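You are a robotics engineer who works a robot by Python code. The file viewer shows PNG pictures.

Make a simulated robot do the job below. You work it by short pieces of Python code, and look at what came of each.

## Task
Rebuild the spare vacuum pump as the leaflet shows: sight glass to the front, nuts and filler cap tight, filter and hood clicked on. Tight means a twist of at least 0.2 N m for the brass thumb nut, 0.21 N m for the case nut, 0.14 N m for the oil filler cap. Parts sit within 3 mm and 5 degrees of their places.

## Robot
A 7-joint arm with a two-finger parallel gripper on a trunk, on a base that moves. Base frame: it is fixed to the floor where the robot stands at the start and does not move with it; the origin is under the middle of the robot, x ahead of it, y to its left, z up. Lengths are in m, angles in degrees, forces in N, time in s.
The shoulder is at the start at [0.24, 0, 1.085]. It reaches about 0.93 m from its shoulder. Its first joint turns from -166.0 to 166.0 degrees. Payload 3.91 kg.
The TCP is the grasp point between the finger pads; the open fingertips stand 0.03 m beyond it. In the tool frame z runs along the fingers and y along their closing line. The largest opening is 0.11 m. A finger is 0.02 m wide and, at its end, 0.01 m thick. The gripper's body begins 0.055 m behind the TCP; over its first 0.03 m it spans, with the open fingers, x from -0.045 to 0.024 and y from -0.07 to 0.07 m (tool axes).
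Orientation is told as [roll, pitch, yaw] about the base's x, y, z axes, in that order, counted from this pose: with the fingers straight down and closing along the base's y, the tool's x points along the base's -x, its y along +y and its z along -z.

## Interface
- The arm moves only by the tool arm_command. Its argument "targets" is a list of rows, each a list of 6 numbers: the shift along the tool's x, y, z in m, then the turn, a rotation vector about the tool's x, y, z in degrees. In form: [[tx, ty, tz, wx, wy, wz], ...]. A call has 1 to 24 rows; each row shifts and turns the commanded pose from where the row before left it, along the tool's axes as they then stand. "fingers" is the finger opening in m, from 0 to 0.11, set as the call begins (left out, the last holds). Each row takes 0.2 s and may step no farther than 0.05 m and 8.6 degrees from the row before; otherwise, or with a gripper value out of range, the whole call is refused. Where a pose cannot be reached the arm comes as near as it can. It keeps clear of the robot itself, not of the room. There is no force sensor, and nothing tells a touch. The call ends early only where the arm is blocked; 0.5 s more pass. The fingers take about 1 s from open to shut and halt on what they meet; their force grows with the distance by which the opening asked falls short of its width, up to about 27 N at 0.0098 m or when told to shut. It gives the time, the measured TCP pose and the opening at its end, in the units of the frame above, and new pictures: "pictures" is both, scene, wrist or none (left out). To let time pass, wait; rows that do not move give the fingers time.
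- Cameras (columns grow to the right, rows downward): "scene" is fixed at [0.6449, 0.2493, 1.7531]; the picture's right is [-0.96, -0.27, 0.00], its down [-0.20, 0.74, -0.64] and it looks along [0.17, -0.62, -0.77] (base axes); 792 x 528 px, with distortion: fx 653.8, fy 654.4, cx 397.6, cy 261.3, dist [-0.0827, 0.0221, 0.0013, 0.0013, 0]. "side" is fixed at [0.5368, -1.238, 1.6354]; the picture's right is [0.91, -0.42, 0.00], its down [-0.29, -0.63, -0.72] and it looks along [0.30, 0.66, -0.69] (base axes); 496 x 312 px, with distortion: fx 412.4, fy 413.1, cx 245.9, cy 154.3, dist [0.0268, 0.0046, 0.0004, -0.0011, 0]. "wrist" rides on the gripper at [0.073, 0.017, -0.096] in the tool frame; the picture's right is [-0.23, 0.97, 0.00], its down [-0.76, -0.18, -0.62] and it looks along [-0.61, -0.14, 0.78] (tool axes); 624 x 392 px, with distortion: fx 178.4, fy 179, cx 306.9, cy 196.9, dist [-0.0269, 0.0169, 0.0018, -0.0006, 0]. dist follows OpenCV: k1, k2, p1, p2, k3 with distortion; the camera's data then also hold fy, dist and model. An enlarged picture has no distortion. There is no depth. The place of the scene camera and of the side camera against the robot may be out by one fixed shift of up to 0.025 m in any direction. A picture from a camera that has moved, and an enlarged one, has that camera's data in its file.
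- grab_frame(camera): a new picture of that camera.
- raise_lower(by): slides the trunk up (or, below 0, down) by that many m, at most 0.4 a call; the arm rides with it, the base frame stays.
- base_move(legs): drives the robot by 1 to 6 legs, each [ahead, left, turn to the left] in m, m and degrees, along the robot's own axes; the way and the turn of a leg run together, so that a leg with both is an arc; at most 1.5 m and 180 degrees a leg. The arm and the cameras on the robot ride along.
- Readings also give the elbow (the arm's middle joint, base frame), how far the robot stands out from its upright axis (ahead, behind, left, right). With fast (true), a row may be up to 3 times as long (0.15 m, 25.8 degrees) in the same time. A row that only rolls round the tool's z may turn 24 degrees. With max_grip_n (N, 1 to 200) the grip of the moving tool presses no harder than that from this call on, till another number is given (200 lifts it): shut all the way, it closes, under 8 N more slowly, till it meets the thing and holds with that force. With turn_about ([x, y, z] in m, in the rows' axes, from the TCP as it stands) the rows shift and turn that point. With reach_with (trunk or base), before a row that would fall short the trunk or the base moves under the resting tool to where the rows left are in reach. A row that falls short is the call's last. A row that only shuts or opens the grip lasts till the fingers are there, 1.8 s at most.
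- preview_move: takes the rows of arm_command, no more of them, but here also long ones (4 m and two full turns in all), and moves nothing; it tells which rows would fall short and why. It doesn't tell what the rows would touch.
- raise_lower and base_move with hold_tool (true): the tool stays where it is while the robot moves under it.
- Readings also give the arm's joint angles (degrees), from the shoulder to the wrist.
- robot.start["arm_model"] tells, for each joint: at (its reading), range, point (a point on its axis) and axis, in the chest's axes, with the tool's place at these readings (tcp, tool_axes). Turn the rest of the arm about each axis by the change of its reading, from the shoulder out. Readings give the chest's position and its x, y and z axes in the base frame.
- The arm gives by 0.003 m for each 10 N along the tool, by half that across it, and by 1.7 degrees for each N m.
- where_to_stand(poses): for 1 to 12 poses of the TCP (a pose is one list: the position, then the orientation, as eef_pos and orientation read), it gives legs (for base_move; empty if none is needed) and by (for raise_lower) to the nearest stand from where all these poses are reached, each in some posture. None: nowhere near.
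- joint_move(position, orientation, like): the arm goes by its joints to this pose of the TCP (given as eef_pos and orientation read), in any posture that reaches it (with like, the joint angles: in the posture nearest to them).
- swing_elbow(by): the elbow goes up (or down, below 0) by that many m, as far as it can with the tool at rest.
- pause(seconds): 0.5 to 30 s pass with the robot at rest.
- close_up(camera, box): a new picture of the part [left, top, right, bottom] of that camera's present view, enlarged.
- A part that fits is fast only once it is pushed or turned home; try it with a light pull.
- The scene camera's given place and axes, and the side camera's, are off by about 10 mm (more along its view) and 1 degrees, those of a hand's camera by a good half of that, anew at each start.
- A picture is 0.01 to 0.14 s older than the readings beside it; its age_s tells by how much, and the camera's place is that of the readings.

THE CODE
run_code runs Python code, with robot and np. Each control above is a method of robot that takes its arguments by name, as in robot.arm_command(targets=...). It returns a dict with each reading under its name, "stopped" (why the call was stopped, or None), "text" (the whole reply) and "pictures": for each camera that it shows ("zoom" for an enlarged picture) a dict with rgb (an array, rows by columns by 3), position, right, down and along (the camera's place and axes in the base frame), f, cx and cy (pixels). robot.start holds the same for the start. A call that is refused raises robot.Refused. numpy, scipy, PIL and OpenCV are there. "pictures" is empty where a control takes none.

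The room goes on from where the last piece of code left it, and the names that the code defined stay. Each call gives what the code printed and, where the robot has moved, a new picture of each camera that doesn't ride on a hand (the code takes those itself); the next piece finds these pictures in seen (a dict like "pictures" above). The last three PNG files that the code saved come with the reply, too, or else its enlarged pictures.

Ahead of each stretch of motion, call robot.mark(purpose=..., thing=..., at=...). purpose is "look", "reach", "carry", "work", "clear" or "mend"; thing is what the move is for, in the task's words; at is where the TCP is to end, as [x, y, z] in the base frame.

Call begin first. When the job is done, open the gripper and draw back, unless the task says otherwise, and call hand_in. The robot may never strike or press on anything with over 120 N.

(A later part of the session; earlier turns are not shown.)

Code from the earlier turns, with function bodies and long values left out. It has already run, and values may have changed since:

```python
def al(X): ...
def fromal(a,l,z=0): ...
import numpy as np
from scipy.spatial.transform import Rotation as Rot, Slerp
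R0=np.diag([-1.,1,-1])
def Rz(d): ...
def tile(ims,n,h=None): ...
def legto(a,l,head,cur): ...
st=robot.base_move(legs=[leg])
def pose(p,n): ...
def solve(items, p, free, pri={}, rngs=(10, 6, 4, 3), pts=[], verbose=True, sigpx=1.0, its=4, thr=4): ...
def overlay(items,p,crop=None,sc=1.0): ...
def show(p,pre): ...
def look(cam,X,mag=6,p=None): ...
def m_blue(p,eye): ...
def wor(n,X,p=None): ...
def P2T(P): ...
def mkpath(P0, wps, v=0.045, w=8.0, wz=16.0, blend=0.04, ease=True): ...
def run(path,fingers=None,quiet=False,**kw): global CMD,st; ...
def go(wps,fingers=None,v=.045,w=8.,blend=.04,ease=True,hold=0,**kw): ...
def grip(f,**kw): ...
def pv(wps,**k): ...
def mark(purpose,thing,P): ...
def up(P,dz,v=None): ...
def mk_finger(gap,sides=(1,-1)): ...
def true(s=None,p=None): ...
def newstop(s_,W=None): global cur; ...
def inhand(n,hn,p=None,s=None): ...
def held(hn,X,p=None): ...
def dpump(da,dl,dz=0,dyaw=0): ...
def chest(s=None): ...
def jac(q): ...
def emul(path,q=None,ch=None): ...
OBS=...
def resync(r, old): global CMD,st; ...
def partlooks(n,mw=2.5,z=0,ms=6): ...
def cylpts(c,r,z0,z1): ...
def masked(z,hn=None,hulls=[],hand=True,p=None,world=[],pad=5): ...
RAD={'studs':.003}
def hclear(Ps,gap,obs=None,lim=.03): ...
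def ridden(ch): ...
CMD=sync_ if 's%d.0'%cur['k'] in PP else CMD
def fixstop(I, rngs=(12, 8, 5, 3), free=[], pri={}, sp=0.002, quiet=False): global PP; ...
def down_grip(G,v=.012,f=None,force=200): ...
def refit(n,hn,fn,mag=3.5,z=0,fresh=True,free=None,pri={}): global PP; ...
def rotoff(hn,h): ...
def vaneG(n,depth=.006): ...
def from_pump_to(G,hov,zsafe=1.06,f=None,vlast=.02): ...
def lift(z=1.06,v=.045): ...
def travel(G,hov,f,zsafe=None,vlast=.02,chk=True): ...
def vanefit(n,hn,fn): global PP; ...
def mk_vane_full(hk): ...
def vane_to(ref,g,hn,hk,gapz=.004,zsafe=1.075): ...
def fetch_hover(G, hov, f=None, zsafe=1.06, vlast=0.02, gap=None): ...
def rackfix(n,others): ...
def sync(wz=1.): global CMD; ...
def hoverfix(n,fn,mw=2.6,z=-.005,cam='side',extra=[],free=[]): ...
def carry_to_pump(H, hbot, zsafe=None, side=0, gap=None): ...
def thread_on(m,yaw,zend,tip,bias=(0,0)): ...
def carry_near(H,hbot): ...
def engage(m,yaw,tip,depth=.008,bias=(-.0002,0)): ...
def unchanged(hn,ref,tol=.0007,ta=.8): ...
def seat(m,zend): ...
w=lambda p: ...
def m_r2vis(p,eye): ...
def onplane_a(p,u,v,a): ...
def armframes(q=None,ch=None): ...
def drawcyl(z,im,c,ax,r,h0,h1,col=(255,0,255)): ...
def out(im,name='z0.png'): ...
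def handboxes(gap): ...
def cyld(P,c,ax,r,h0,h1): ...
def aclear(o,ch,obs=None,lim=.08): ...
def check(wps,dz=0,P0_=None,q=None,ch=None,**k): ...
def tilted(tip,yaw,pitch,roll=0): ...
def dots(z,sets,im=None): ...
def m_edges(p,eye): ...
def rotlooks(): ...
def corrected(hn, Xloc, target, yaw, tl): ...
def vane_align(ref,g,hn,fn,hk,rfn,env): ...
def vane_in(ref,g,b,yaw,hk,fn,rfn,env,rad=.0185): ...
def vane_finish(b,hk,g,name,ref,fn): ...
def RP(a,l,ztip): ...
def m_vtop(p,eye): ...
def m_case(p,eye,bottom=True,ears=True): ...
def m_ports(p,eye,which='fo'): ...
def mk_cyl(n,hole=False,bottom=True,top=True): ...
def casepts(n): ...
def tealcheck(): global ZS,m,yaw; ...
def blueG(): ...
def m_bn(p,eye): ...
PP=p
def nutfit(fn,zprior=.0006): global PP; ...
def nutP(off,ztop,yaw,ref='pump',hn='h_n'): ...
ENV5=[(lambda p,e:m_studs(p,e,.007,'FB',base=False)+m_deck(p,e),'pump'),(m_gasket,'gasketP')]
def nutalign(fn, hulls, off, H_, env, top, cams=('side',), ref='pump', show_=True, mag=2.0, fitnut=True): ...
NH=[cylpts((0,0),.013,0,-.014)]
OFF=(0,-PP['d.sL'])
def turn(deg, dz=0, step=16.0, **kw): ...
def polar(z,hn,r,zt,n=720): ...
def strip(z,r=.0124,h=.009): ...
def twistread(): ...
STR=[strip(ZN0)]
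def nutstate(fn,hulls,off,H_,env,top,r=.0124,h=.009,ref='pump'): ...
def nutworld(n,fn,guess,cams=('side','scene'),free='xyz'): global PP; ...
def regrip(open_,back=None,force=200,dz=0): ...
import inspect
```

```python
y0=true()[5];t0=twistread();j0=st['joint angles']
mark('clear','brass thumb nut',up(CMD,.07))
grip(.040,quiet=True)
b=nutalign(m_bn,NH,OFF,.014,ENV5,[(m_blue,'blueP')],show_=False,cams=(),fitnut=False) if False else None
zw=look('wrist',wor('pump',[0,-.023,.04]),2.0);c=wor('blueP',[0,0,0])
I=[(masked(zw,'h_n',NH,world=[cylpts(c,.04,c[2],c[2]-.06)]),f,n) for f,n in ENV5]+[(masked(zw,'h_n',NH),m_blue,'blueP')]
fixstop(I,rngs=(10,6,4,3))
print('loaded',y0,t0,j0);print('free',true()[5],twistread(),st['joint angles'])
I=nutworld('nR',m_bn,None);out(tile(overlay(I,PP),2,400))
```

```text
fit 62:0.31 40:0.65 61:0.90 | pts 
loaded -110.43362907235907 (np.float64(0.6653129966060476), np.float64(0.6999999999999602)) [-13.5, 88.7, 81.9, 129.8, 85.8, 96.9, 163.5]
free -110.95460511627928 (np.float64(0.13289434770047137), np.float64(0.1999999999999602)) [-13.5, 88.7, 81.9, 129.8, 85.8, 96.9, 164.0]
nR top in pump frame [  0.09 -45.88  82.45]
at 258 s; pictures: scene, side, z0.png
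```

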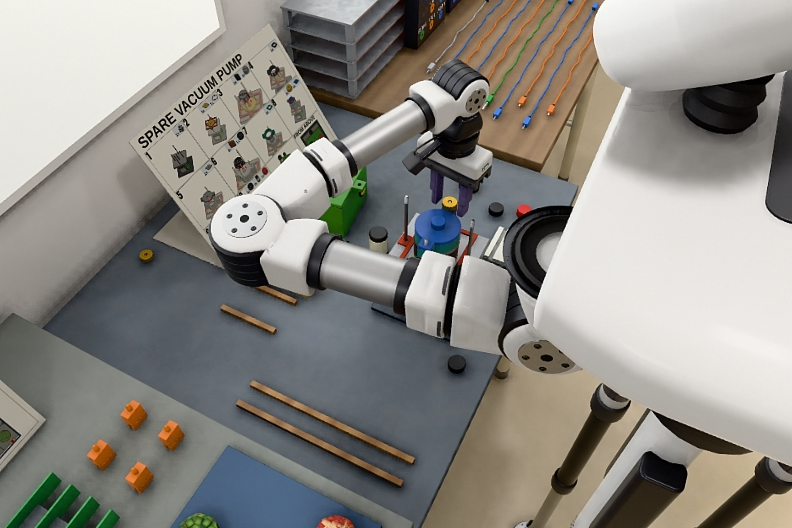

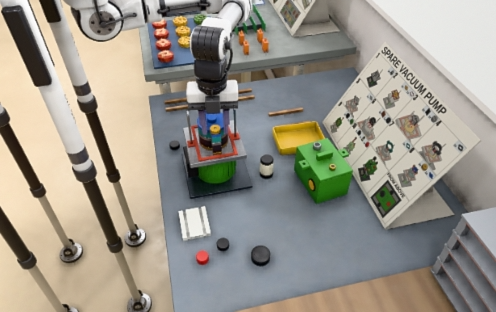

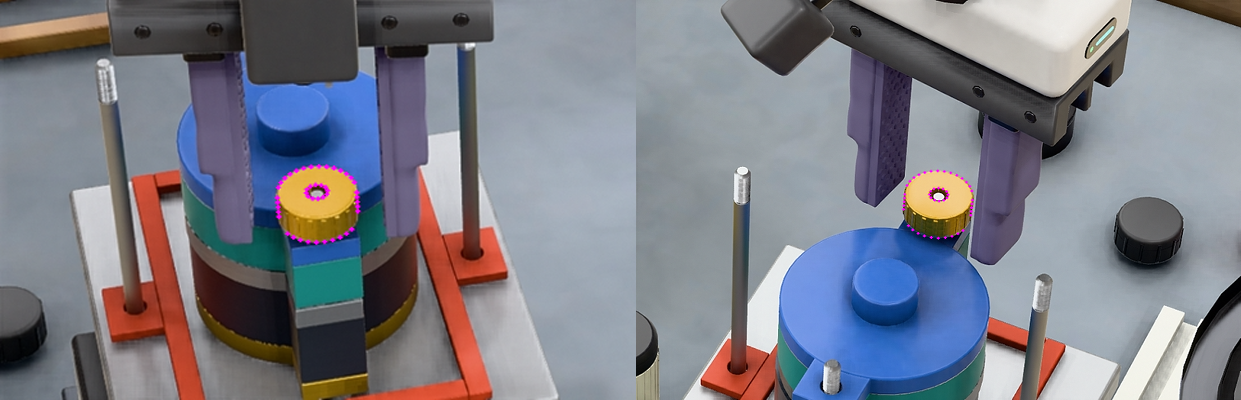

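```python
print(handboxes(.04));print({k:(len(v),np.round(np.array([al(x) for x in v]).min(0),3),np.round(np.array([al(x) for x in v]).max(0),3)) for k,v in OBS.items()},RAD)
for n in['bnut2','case','cnut1','cnut2','red','filter','hood']: print(n,np.round(al(pose(PP,n)[0]),4))
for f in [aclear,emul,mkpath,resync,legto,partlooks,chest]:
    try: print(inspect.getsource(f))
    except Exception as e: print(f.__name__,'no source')
X=pose(PP,'bnut2')[0]
for yaw in range(-180,180,15):
    G=np.r_[X[:2],PP['table.z']+.0042+.03,0,0,yaw];print(yaw,end=' ');hclear([up(G,z) for z in np.arange(0,.12,.01)],.04,obs=['leaf','wall','board'],lim=.05)
out(tile([look('scene',X+[0,0,.05],2.5)['rgb'],look('side',X+[0,0,.05],2.5)['rgb']],2,500))
```

```text
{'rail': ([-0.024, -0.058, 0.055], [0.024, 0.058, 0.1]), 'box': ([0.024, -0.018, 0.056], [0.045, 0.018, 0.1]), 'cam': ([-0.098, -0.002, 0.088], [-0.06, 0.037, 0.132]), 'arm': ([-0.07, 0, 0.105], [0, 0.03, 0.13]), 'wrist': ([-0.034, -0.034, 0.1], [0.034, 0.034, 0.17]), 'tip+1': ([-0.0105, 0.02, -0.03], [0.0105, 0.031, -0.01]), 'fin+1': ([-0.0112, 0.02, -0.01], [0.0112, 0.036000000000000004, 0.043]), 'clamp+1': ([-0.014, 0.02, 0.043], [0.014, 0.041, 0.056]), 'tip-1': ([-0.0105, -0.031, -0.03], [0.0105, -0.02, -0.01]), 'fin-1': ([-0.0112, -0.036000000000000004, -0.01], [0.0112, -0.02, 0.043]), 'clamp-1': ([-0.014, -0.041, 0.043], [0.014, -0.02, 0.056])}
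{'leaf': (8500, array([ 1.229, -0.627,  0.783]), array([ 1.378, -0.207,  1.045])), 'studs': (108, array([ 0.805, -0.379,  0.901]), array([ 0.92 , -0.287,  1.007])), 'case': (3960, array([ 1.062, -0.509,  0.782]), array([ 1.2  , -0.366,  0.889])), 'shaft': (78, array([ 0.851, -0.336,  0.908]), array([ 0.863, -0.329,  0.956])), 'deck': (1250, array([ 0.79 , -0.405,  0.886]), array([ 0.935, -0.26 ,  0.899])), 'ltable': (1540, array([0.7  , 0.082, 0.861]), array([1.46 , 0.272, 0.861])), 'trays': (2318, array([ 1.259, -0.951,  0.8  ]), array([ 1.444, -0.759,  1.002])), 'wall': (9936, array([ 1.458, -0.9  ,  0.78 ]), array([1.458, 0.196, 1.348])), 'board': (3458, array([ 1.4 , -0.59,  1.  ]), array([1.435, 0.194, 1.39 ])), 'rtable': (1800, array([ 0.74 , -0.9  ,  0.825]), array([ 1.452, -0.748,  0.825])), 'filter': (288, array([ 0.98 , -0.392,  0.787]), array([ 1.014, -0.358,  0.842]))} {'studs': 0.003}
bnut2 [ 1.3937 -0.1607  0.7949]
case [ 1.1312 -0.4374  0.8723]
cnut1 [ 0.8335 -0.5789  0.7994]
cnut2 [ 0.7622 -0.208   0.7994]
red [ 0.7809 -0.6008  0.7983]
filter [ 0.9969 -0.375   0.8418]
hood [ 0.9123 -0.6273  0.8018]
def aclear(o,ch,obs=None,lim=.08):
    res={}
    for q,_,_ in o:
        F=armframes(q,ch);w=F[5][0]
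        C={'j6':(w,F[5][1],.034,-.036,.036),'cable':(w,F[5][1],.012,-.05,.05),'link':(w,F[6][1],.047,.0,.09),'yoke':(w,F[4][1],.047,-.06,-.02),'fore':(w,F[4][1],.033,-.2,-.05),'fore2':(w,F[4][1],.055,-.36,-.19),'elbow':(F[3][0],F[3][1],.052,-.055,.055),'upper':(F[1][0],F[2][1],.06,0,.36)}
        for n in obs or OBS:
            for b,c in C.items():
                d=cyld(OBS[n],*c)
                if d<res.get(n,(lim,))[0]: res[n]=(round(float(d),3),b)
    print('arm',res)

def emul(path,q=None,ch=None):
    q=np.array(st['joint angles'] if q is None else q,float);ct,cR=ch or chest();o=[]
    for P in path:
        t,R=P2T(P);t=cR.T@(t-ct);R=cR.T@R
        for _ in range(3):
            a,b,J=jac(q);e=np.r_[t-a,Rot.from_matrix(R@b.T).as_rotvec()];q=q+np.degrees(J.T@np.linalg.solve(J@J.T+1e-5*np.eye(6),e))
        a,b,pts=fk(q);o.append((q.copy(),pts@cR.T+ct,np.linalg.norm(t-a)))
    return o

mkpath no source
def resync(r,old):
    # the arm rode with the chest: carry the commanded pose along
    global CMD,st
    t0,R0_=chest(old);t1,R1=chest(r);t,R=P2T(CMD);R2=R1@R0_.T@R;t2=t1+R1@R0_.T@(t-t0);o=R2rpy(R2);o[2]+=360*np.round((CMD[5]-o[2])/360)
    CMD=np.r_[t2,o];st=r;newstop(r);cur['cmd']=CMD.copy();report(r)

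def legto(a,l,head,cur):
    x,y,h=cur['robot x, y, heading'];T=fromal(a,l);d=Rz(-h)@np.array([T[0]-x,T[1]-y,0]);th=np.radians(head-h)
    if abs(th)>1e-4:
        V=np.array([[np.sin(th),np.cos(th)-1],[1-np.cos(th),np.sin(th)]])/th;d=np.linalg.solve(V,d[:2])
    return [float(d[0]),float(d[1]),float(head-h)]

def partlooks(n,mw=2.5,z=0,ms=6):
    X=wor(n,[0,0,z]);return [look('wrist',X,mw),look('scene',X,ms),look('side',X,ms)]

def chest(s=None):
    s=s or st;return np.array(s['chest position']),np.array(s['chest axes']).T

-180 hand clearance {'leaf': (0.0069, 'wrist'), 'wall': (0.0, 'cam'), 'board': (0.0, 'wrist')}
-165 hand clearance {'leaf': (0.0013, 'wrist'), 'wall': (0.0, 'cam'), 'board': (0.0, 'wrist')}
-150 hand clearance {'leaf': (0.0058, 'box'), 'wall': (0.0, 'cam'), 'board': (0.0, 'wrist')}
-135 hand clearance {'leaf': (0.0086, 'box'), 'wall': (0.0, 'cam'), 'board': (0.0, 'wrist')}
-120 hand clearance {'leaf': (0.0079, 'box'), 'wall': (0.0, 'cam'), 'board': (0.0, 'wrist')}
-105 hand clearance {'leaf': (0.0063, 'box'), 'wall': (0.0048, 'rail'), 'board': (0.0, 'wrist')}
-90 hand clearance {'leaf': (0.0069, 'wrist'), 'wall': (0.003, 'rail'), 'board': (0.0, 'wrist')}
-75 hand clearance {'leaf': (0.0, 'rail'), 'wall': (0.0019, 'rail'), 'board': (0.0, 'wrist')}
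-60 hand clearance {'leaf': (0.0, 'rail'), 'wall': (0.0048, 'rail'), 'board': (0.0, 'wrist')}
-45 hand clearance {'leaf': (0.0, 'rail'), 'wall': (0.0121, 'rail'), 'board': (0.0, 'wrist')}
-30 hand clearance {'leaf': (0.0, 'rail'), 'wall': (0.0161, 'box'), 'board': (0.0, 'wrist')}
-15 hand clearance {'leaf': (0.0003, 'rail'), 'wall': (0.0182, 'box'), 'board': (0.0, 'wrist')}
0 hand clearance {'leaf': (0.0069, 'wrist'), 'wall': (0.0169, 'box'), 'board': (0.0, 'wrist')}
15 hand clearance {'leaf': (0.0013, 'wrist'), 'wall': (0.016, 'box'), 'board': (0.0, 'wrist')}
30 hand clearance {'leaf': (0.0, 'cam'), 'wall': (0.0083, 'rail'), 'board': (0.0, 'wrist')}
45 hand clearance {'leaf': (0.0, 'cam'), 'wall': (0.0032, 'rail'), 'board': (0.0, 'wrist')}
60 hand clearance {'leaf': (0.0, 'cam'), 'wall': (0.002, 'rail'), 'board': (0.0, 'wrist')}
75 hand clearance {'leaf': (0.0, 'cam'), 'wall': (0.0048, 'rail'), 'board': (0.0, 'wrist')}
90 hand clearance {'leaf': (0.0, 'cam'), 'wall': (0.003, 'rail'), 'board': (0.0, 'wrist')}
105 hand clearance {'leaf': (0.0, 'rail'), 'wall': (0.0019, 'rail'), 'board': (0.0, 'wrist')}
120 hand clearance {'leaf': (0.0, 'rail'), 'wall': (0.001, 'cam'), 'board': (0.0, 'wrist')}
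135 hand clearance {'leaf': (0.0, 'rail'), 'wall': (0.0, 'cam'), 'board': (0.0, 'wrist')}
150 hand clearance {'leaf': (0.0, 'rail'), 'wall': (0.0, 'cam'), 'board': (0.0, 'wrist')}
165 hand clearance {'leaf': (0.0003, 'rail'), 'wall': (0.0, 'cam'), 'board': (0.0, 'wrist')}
at 258 s; pictures: z0.png
```

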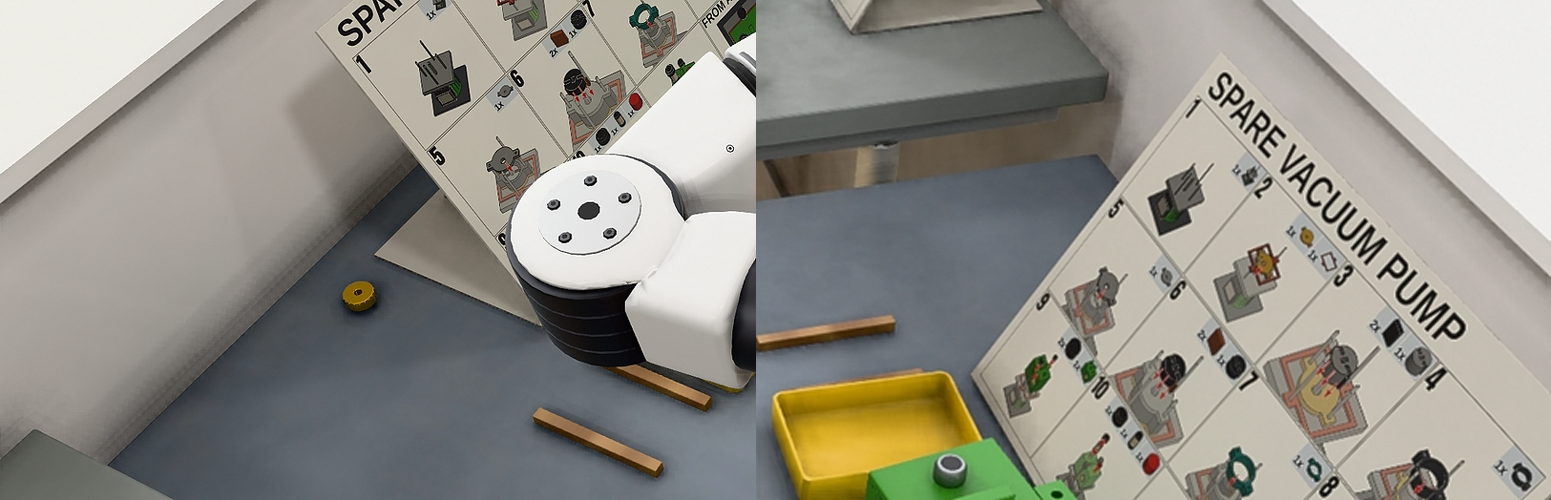

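```python
X=pose(PP,'bnut2')[0];print(st['chest position'],CMD)
def tipz(tilt,c=.002): return PP['table.z']+c+.0105*np.sin(np.radians(tilt))
for tilt in(20,25,30):
  for yaw in (-35,-45,-55,-65):
    G=tilted([X[0],X[1],tipz(tilt)],yaw,-tilt);ax=Rot.from_euler('xyz',G[3:],degrees=True).apply([0,0,1])
    print('tilt',tilt,'yaw',yaw)
    Ps=[G+np.r_[ax*z,0,0,0] for z in np.arange(0,.12,.01)]
    hclear(Ps,.04,obs=['leaf','wall','board','ltable'],lim=.05)
    o=check([up(CMD,.08),np.r_[fromal(1.1,-.15,1.06),0,0,yaw],Ps[-1],G],blend=.03)
```

```text
[0.5036, -0.1935, 1.1582] [   0.776    -0.5339    0.9991    0.        0.     -111.1   ]
tilt 20 yaw -35
hand clearance {'leaf': (0.01, 'rail'), 'wall': (0.0428, 'tip+1'), 'board': (0.0248, 'box')}
arm {'board': (0.026, 'link'), 'leaf': (0.025, 'link'), 'wall': (0.065, 'link')}
  err 0.0000 qmin [-45.  74.  71.  36.  75.  62. 144.] qmax [-13.  94.  83. 129. 105. 104. 184.] end [-15.  74.  82.  36. 104.  62. 184.]
tilt 20 yaw -45
hand clearance {'leaf': (0.0193, 'rail'), 'wall': (0.0371, 'rail'), 'board': (0.0162, 'rail')}
arm {'board': (0.021, 'link'), 'leaf': (0.035, 'link'), 'wall': (0.06, 'link')}
  err 0.0000 qmin [-45.  74.  71.  31.  75.  63. 153.] qmax [-13.  94.  80. 129. 103. 104. 199.] end [-14.  74.  79.  31. 101.  63. 199.]
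tilt 20 yaw -55
hand clearance {'leaf': (0.0286, 'rail'), 'wall': (0.0286, 'rail'), 'board': (0.0043, 'rail')}
arm {'board': (0.013, 'link'), 'leaf': (0.044, 'link'), 'wall': (0.054, 'link')}
  err 0.0000 qmin [-45.  75.  71.  20.  75.  65. 162.] qmax [ -9.  94.  79. 129. 100. 105. 217.] end [ -9.  75.  75.  20.  97.  65. 217.]
tilt 20 yaw -65
hand clearance {'leaf': (0.038, 'rail'), 'wall': (0.0213, 'rail'), 'board': (0.0, 'rail')}
arm {'board': (0.004, 'link'), 'leaf': (0.045, 'link'), 'wall': (0.052, 'link')}
  err 0.0158 qmin [-45.  74.  71.  16.  75.  68. 164.] qmax [ -8.  94.  79. 129.  98. 106. 231.] end [-12.  74.  74.  26.  96.  68. 225.]
tilt 25 yaw -35
hand clearance {'leaf': (0.0139, 'rail'), 'wall': (0.0433, 'tip+1'), 'board': (0.0405, 'box')}
arm {'leaf': (0.029, 'link'), 'board': (0.042, 'link'), 'wall': (0.077, 'link')}
  err 0.0000 qmin [-46.  73.  71.  46.  75.  58. 144.] qmax [-13.  94.  83. 129. 109. 104. 180.] end [-21.  73.  83.  46. 108.  58. 180.]
tilt 25 yaw -45
hand clearance {'leaf': (0.0243, 'rail'), 'wall': (0.0392, 'tip+1'), 'board': (0.0316, 'rail')}
arm {'leaf': (0.04, 'link'), 'board': (0.035, 'link'), 'wall': (0.071, 'link')}
  err 0.0000 qmin [-45.  72.  71.  41.  75.  59. 153.] qmax [-13.  94.  80. 129. 105. 104. 196.] end [-20.  72.  79.  41. 104.  59. 196.]
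tilt 25 yaw -55
hand clearance {'leaf': (0.0345, 'rail'), 'wall': (0.0341, 'rail'), 'board': (0.017, 'rail')}
arm {'board': (0.026, 'link'), 'leaf': (0.05, 'link'), 'wall': (0.063, 'link')}
  err 0.0000 qmin [-45.  72.  71.  34.  75.  62. 162.] qmax [-13.  94.  79. 129. 101. 105. 213.] end [-17.  72.  75.  34.  99.  62. 213.]
tilt 25 yaw -65
hand clearance {'leaf': (0.0445, 'rail'), 'wall': (0.0256, 'rail'), 'board': (0.0025, 'rail')}
arm {'board': (0.015, 'link'), 'leaf': (0.059, 'link'), 'wall': (0.055, 'link')}
  err 0.0000 qmin [-45.  74.  70.  18.  75.  65. 164.] qmax [ -9.  94.  79. 129.  98. 106. 233.] end [ -9.  74.  70.  18.  93.  65. 233.]
tilt 30 yaw -35
hand clearance {'leaf': (0.0172, 'rail'), 'wall': (0.0435, 'tip+1')}
arm {'leaf': (0.032, 'link'), 'board': (0.057, 'link')}
  err 0.0000 qmin [-46.  71.  71.  53.  75.  54. 144.] qmax [-13.  94.  84. 129. 113. 104. 176.] end [-25.  71.  83.  53. 111.  54. 176.]
tilt 30 yaw -45
hand clearance {'leaf': (0.0286, 'rail'), 'wall': (0.0394, 'tip+1'), 'board': (0.047, 'rail')}
arm {'board': (0.05, 'link'), 'leaf': (0.044, 'link')}
  err 0.0000 qmin [-46.  70.  71.  48.  75.  55. 153.] qmax [-13.  94.  80. 129. 107. 104. 194.] end [-24.  70.  79.  48. 106.  55. 194.]
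tilt 30 yaw -55
hand clearance {'leaf': (0.0395, 'rail'), 'wall': (0.0364, 'tip+1'), 'board': (0.0313, 'rail')}
arm {'board': (0.04, 'link'), 'leaf': (0.056, 'link'), 'wall': (0.072, 'link')}
  err 0.0000 qmin [-46.  69.  71.  41.  75.  58. 162.] qmax [-13.  94.  79. 129. 102. 105. 212.] end [-21.  69.  74.  41. 100.  58. 212.]
tilt 30 yaw -65
hand clearance {'leaf': (0.0498, 'rail'), 'wall': (0.0301, 'rail'), 'board': (0.0139, 'rail')}
arm {'board': (0.027, 'link'), 'leaf': (0.067, 'link'), 'wall': (0.062, 'link')}
  err 0.0000 qmin [-45.  71.  70.  29.  75.  62. 164.] qmax [-13.  94.  79. 129.  99. 106. 230.] end [-16.  71.  70.  29.  94.  62. 230.]
at 258 s; pictures: none, as the robot has not moved
```

```python
for tilt in(28,32,36):
  for yaw in (145,135,125,115):
    G=tilted([X[0],X[1],tipz(tilt)],yaw,tilt);ax=Rot.from_euler('xyz',G[3:],degrees=True).apply([0,0,1])
    print('tilt',tilt,'yaw',yaw)
    Ps=[G+np.r_[ax*z,0,0,0] for z in np.arange(0,.12,.01)]
    hclear(Ps,.04,obs=['leaf','wall','board','ltable'],lim=.05)
    o=check([up(CMD,.08),np.r_[fromal(1.1,-.15,1.06),0,0,yaw],Ps[-1],G],blend=.03)
import dis
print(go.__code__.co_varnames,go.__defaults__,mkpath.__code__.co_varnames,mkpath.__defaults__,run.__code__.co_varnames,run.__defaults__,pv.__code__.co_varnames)
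```

```text
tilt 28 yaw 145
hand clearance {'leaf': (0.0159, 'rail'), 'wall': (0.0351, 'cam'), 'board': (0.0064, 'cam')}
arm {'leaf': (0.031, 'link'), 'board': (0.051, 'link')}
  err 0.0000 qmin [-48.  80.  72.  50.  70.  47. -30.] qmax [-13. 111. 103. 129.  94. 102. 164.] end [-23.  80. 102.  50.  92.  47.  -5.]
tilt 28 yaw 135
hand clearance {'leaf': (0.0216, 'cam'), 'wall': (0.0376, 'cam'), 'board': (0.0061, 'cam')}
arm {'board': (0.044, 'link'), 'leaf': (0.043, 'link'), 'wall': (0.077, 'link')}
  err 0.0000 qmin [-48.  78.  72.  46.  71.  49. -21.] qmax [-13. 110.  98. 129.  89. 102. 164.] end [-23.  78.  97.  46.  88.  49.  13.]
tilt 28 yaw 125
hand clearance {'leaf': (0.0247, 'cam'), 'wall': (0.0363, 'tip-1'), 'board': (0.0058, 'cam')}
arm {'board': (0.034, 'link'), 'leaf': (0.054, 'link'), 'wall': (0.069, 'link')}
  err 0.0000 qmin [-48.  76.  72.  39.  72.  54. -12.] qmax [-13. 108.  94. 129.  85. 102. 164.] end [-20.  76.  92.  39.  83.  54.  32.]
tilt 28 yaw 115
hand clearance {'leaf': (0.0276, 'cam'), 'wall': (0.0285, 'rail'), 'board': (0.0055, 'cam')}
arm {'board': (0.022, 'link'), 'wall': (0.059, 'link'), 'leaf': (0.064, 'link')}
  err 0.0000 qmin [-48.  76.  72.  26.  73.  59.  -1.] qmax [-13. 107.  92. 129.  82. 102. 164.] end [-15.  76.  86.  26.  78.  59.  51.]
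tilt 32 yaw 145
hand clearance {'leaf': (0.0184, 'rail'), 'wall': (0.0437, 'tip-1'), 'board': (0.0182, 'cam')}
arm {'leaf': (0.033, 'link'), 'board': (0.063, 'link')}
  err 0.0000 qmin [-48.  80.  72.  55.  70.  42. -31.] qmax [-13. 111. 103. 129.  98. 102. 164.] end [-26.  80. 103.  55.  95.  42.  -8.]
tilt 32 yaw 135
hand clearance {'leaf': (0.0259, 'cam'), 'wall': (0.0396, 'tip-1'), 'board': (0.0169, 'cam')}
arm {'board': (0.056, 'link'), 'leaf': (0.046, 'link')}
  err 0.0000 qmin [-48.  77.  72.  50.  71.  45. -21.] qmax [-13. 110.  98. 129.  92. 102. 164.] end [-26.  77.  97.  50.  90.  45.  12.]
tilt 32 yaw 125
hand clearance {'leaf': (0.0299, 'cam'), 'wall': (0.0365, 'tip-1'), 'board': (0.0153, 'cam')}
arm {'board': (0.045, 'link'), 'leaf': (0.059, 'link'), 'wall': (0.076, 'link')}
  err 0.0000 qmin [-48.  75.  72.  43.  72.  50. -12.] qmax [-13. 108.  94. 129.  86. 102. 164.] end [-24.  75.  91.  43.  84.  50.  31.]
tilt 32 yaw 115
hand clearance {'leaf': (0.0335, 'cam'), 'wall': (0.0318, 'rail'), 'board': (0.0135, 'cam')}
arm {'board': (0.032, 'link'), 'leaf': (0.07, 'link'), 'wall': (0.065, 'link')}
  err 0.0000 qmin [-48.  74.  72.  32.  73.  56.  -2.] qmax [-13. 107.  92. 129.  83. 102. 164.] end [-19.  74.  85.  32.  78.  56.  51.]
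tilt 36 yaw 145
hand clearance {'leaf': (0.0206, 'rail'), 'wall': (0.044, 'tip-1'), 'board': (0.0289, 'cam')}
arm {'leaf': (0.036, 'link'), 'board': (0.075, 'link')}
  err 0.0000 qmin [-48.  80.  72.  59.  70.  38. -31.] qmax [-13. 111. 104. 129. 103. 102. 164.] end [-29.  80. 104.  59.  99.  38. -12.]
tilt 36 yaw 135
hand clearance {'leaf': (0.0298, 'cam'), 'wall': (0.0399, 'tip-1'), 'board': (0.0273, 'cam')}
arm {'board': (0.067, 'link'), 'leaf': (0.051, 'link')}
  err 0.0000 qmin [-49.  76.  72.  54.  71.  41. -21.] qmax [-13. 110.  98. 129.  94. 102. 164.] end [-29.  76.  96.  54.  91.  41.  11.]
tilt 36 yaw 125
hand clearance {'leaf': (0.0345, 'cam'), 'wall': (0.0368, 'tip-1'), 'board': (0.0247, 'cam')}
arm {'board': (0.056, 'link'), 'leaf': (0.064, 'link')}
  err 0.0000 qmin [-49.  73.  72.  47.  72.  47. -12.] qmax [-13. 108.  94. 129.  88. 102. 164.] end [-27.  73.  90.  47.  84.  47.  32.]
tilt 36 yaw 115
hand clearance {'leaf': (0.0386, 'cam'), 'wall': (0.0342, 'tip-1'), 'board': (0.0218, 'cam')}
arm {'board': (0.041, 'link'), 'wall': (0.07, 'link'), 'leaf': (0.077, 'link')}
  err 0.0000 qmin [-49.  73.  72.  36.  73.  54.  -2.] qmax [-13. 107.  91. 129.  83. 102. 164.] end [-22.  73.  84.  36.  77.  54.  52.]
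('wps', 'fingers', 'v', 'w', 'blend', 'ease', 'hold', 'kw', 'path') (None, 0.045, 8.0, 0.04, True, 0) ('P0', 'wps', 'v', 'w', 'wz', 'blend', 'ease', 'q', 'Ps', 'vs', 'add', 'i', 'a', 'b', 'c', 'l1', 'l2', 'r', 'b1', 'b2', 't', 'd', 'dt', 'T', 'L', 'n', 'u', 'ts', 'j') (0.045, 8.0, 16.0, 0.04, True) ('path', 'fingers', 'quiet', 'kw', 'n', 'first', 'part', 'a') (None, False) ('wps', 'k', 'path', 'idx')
at 258 s; pictures: none, as the robot has not moved
```

```python
TL=30.;YW=128.
u=Rz(YW)@[-1,0,0]   # away from the lean
G=tilted(np.r_[X[:2]+u[:2]*.003,PP['bnut2.z']-.014+.002+.0105*np.sin(np.radians(TL))],YW,TL);ax=Rot.from_euler('xyz',G[3:],degrees=True).apply([0,0,1]);print(np.round(ax,2),np.round(u,2))
w1=CMD.copy();w1[2]=1.06
w2=np.r_[fromal(1.16,-.11,1.0),0,20,YW-25]
w3=G+np.r_[ax[:2]*.11,.075,0,0,0];w4=G+np.r_[ax[:2]*.03,.035,0,0,0];Hh=up(G,.016,.012)
wps=[w1,w2,w3,w4,Hh]
check(wps,blend=.03);hclear(mkpath(CMD,wps,v=.008,blend=.03),.04,lim=.05);print(len(mkpath(CMD,wps,blend=.03)));pv(wps,blend=.03)
```

```text
[-0.31  0.39  0.87] [ 0.62 -0.79  0.  ]
arm {'board': (0.035, 'link'), 'leaf': (0.049, 'link'), 'wall': (0.073, 'link')}
  err 0.0000 qmin [-56.  76.  74.  44.  72.  52.  15.] qmax [-13.  95.  92. 129.  89. 101. 164.] end [-23.  76.  90.  44.  87.  52.  25.]
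hand clearance {'studs': (0.0042, 'tip-1'), 'shaft': (0.0344, 'tip-1'), 'board': (0.0047, 'cam'), 'leaf': (0.0233, 'cam'), 'wall': (0.035, 'tip-1')}
37
37 rows; every row is in reach
at 258 s; pictures: scene, side
```

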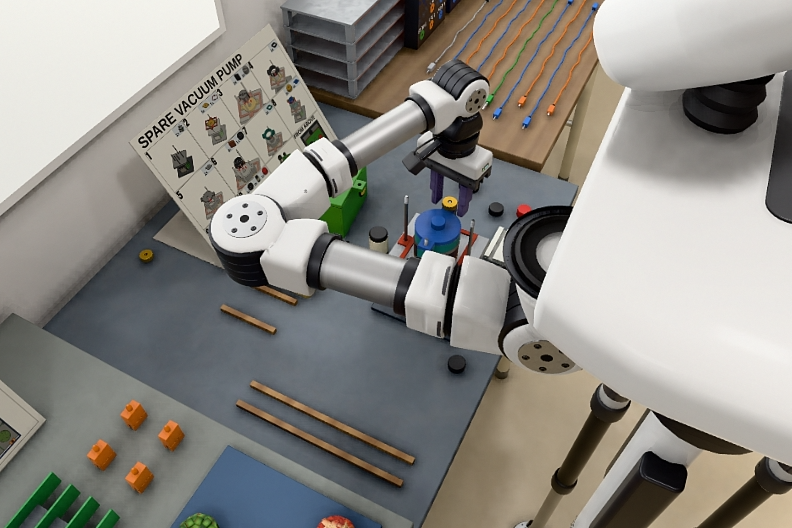

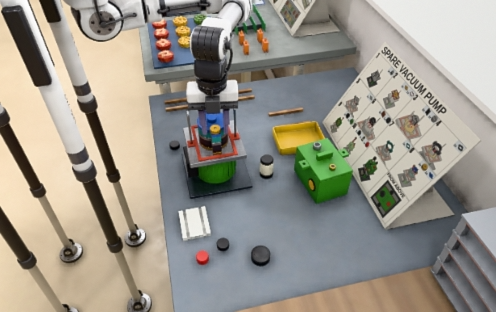

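```python
w1=CMD.copy();w1[2]=1.07
wm=np.r_[fromal(.97,-.27,1.065),0,5,-30]
w2=np.r_[fromal(1.17,-.11,.97),0,20,YW-25]
w3=G+np.r_[ax[:2]*.16,.055,0,0,0];w4=G+np.r_[ax[:2]*.04,.026,0,0,0];Hh=up(G,.016,.012)
wps=[w1,wm,w2,w3,w4,Hh]
check(wps,blend=.03);hclear(mkpath(CMD,wps,v=.008,blend=.03),.04,lim=.05);print(len(mkpath(CMD,wps,blend=.03)))
B=np.array([al(x) for x in OBS['board']]);print(np.unique(np.round(B[:,[0,2]],3),axis=0)[:12])
out(tile([look('scene',fromal(1.44,-.2,1.03),1.6)['rgb'],look('side',fromal(1.44,-.2,1.03),1.6)['rgb']],2,500))
```

```text
arm {'board': (0.035, 'link'), 'leaf': (0.049, 'link'), 'wall': (0.073, 'link')}
  err 0.0000 qmin [-55.  76.  73.  44.  72.  53.  15.] qmax [-13.  97.  93. 129.  91. 102. 164.] end [-23.  76.  90.  44.  88.  53.  25.]
hand clearance {'studs': (0.0169, 'tip+1'), 'shaft': (0.0344, 'tip-1'), 'board': (0.0061, 'cam'), 'leaf': (0.0254, 'cam'), 'wall': (0.035, 'tip-1')}
37
[[1.4   1.   ]
 [1.4   1.008]
 [1.4   1.016]
 [1.4   1.024]
 [1.4   1.032]
 [1.4   1.04 ]
 [1.4   1.048]
 [1.435 1.05 ]
 [1.435 1.06 ]
 [1.435 1.07 ]
 [1.435 1.08 ]
 [1.435 1.09 ]]
at 258 s; pictures: z0.png
```

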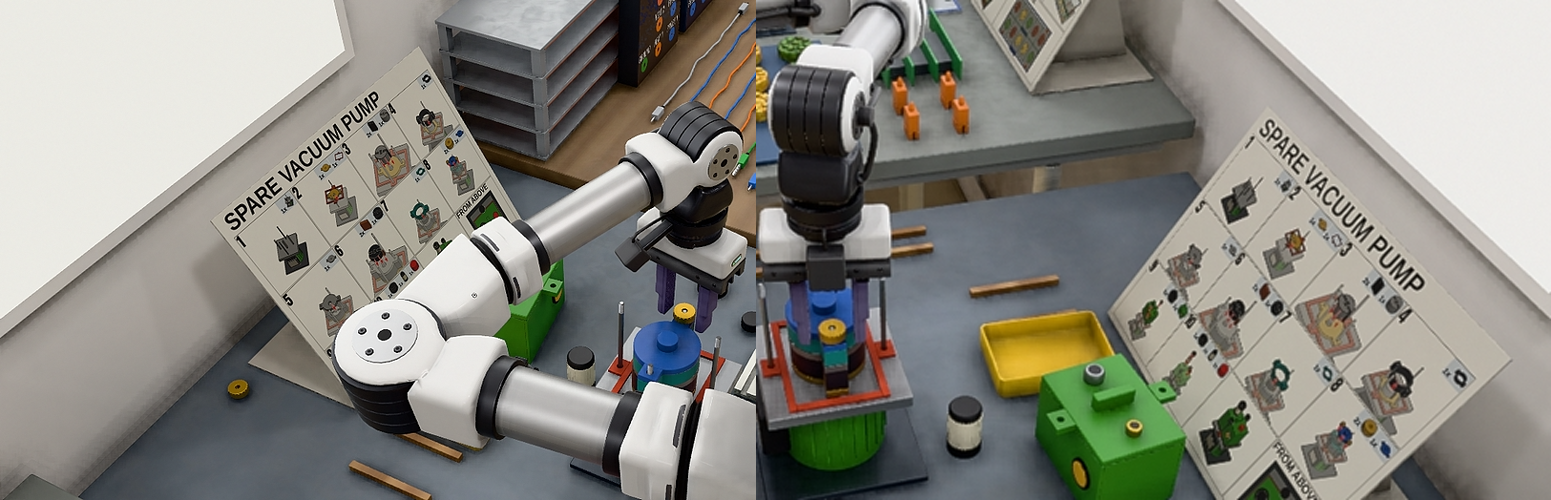

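```python
mark('reach','brass thumb nut',Hh)
go(wps,blend=.03);assert not st['stopped']
ZP=partlooks('bnut2',4,-.005)
I=[(masked(ZP[0],pad=3),m_bn,'bnut2'),(ZP[1],mk_finger(cur['gap']),'h_f',.7)]
out(tile(overlay([(z,m_bn,'bnut2') for z in ZP[:2]]+[(z,mk_finger(cur['gap']),'h_f') for z in ZP[:2]],PP),2,450))
```

```text
t=266.8 stopped: None | meas [ 1.3316 -0.4087  0.8288] [ -0.17  30.05 128.07] | meas-cmd mm [ 0.1  0.8 -1. ] [-0.17  0.05  0.07] | gap 0.0403 | q [-23.1, 78.4, 95.2, 44.2, 82.3, 50.2, 24.9] | chest [0.5035, -0.1934, 1.1584]
at 267 s; pictures: scene, side, z0.png
```

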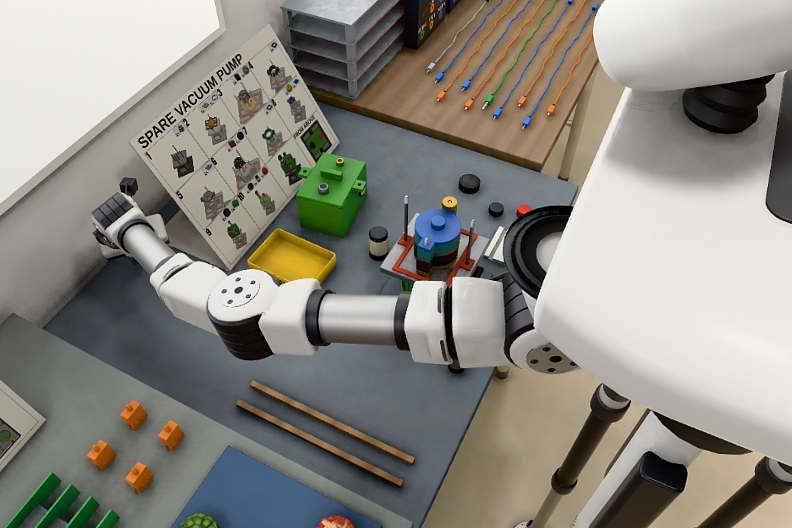

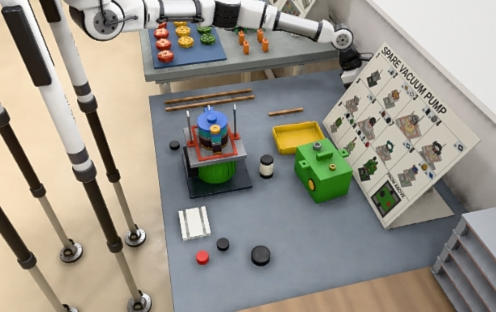

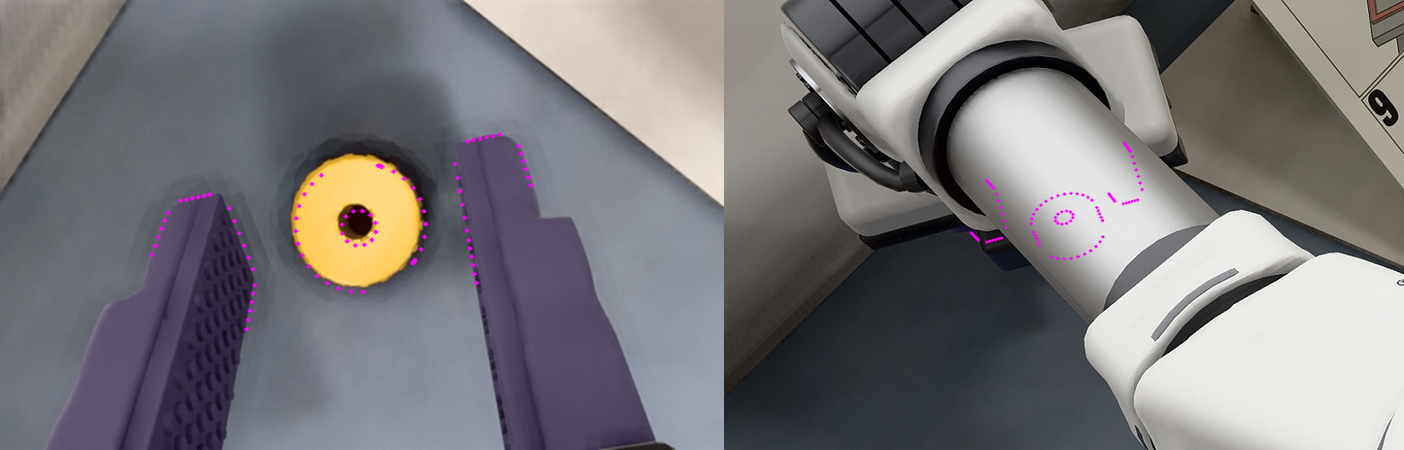

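```python
zz=masked(look('wrist',wor('bnut2',[0,0,-.003]),6),pad=3)
I=[(zz,m_bn,'bnut2')]
p=solve(I,PP,['bnut2.x','bnut2.y','bnut2.z'],rngs=(16,10,6,4,3));print(np.round(1e3*(pose(p,'bnut2')[0]-pose(PP,'bnut2')[0]),2),'true-cmd',np.round((true()-CMD)*[1e3,1e3,1e3,1,1,1],2))
out(tile(overlay(I,p),1,700))
```

```text
fit 46:0.49 | pts 
[ 1.11 -0.81  0.  ] true-cmd [0. 0. 0. 0. 0. 0.]
at 267 s; pictures: z0.png
```

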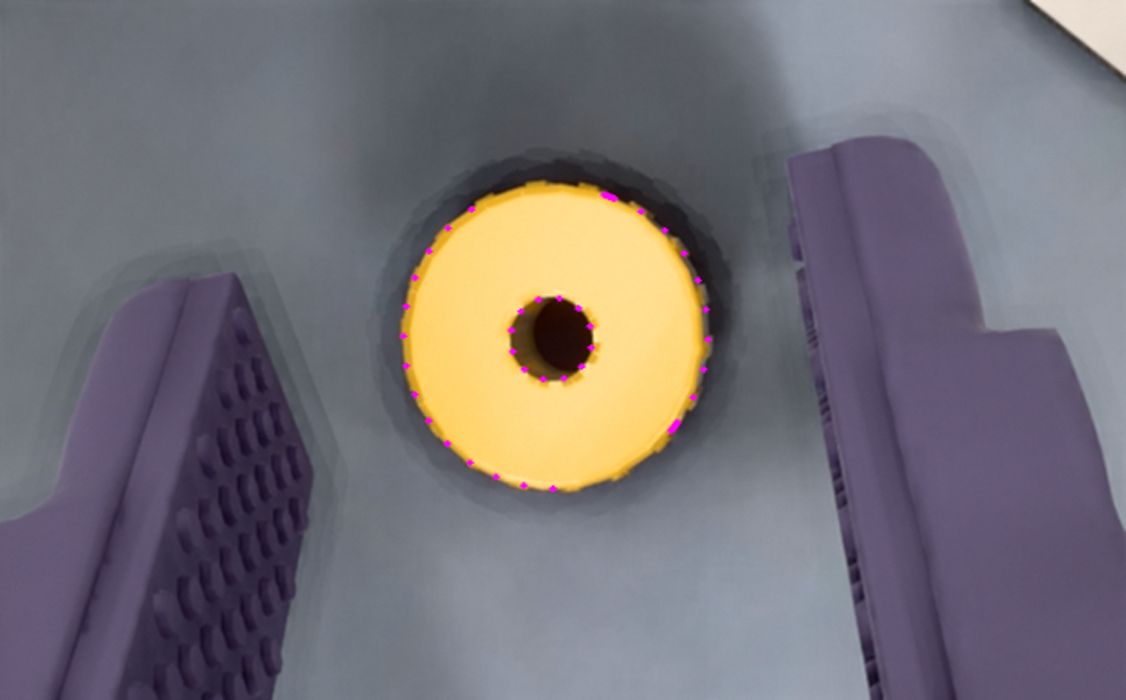

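```python
d=pose(p,'bnut2')[0]-pose(PP,'bnut2')[0];PP=p
G2=G.copy();G2[:2]+=d[:2];G2[2]+=.0003
mark('reach','brass thumb nut',G2)
down_grip(G2,v=.008)
inhand('bnut2','h_n');show(PP,'h_n')
zz=masked(look('wrist',held('h_n',[0,0,-.003]),6),pad=3);I=[(zz,m_bn,'h_n')]
PP=solve(I,PP,['h_n.x','h_n.y','h_n.z'],{'h_n.z':(PP['h_n.z'],.0008)},rngs=(12,8,5,3));show(PP,'h_n')
out(tile(overlay(I,PP),1,600))
```

```text
t=268.3 stopped: None | meas [ 1.333  -0.4108  0.8134] [ -0.14  30.09 128.11] | meas-cmd mm [ 0.4 -0.5 -0.7] [-0.14  0.09  0.11] | gap 0.0235 | q [-21.8, 76.9, 95.0, 41.5, 82.0, 49.3, 26.6] | chest [0.5035, -0.1935, 1.1584]
h_n x=-0.0008 y=0.0000 z=-0.0226 yaw=-124.08 rx=24.46 ry=17.93
fit 27:0.35 | pts 
h_n x=-0.0006 y=-0.0001 z=-0.0223 yaw=-124.08 rx=24.46 ry=17.93
at 268 s; pictures: scene, side, z0.png
```

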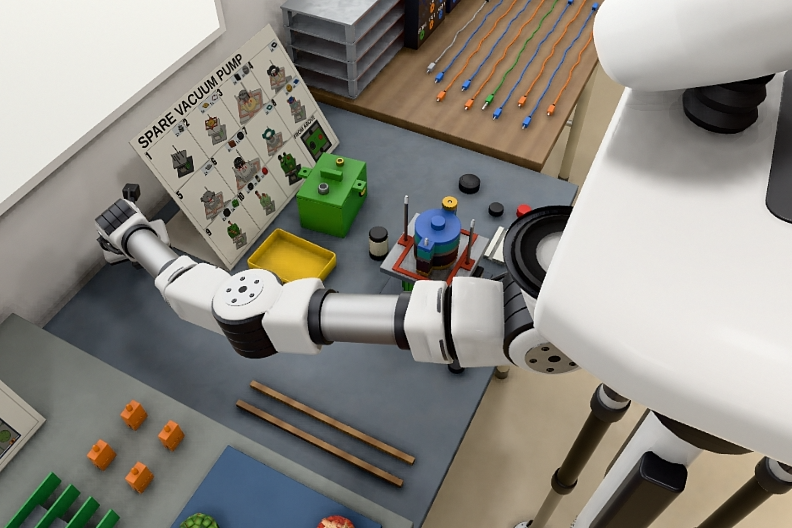

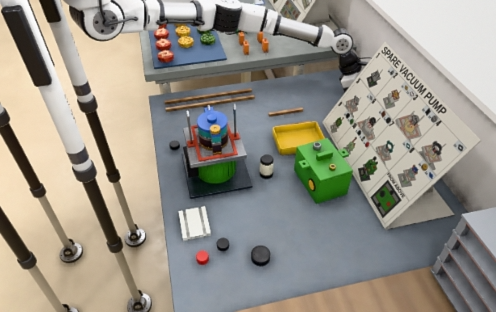

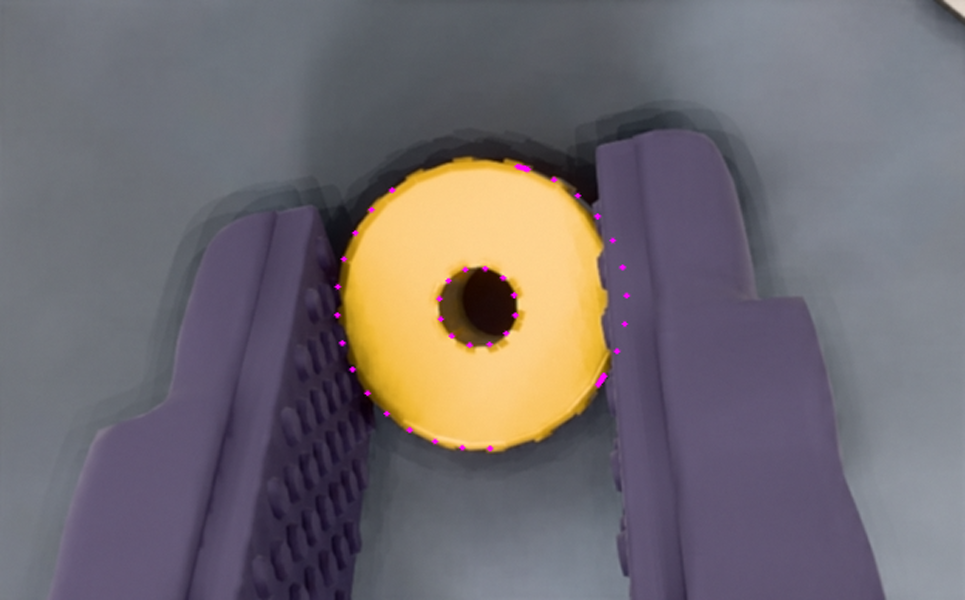

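```python
PP['h_n.yaw']=0.;PP['h_n.rx']=0.;PP['h_n.ry']=-30.
print(np.round(Rot.from_matrix(P2T(CMD)[1]@R0.T@pose(PP,'h_n')[1]).as_euler('xyz',degrees=True),2))
OFF=(0,PP['d.sL'])
def nutP2(off,ztop,yaw,pitch,ref='pump',hn='h_n'):
    th=pose(PP,hn)[0];t=wor(ref,[off[0],off[1],ztop]);R=Rot.from_euler('xyz',[0,pitch,yaw],degrees=True).as_matrix();return np.r_[t-R@th,0,pitch,yaw]
H=nutP2(OFF,.0816+.004+.014,48,30)
w1=up(CMD,.03,.015);w1[:2]+=ax[:2]*.03
w2=G+np.r_[ax[:2]*.2,.07,0,0,0]
w3=np.r_[fromal(1.08,-.15,.99),0,30,90]
w4=H+dpump(.02,.05,.04)
wps=[w1,w2,w3,w4,up(H,.014,.015),up(H,0,.006)]
check(wps,blend=.035);hclear(mkpath(CMD,wps,v=.008,blend=.035),cur['gap'],lim=.05);pv(wps,blend=.035)
```

```text
[  0.   0. 128.]
arm {'leaf': (0.052, 'link'), 'wall': (0.074, 'link'), 'board': (0.039, 'link')}
  err 0.0000 qmin [-66.  78.  78.  44.  58.  50.  14.] qmax [-23.  94.  98. 141.  86.  73.  44.] end [-52.  94.  84. 141.  66.  66.  37.]
hand clearance {'leaf': (0.0255, 'cam'), 'wall': (0.0417, 'rail'), 'board': (0.0068, 'cam'), 'studs': (0.0112, 'tip-1'), 'shaft': (0.0465, 'tip-1')}
22 rows; every row is in reach
at 268 s; pictures: scene, side
```

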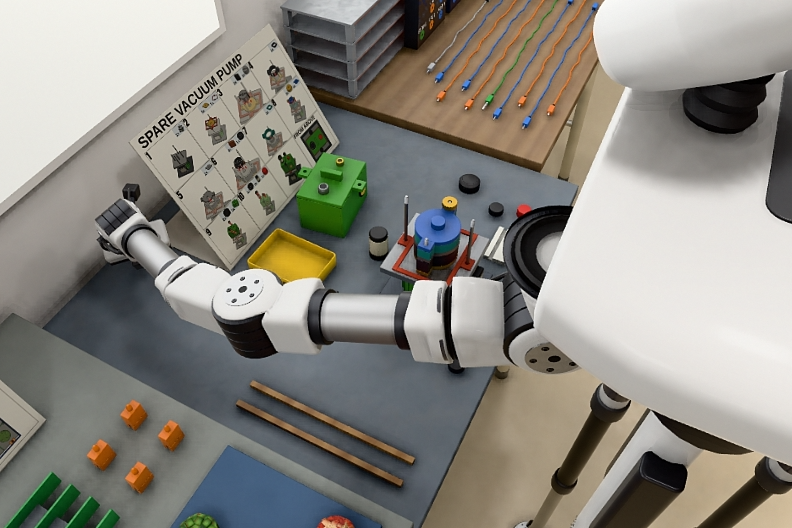

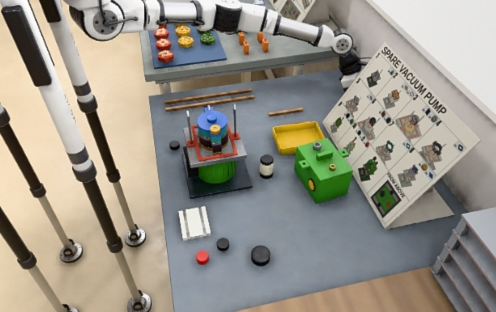

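```python
print([j['range'] for j in robot.start['arm_model']['joints']] if 'joints' in robot.start['arm_model'] else robot.start['arm_model'].keys())
mark('carry','brass thumb nut',up(H,-.012))
go(wps,blend=.035);assert not st['stopped']
X=held('h_n',[0,0,-.007]);zw=look('wrist',wor('pump',[0,.02,.06]),2.2);zn=look('wrist',X,6);zf=[look(c,X,6) for c in('side','scene')]
out(tile(overlay([(zw,f,n) for f,n in ENV5+[(m_blue,'blueP'),(m_bn,'nR')]]+[(z,m_bn,'h_n') for z in[zn]+zf],PP),3,420))
```

```text
dict_keys(['at', 'range', 'point', 'axis', 'slides', 'tcp', 'tool_axes'])
t=273.0 stopped: None | meas [ 0.8009 -0.4345  1.0146] [-0.   29.85 48.25] | meas-cmd mm [-0.7  0.2 -1.6] [-0.   -0.15  0.25] | gap 0.0235 | q [-52.4, 93.2, 84.5, 141.0, 66.7, 66.1, 36.0] | chest [0.5036, -0.1935, 1.1583]
at 273 s; pictures: scene, side, z0.png
```

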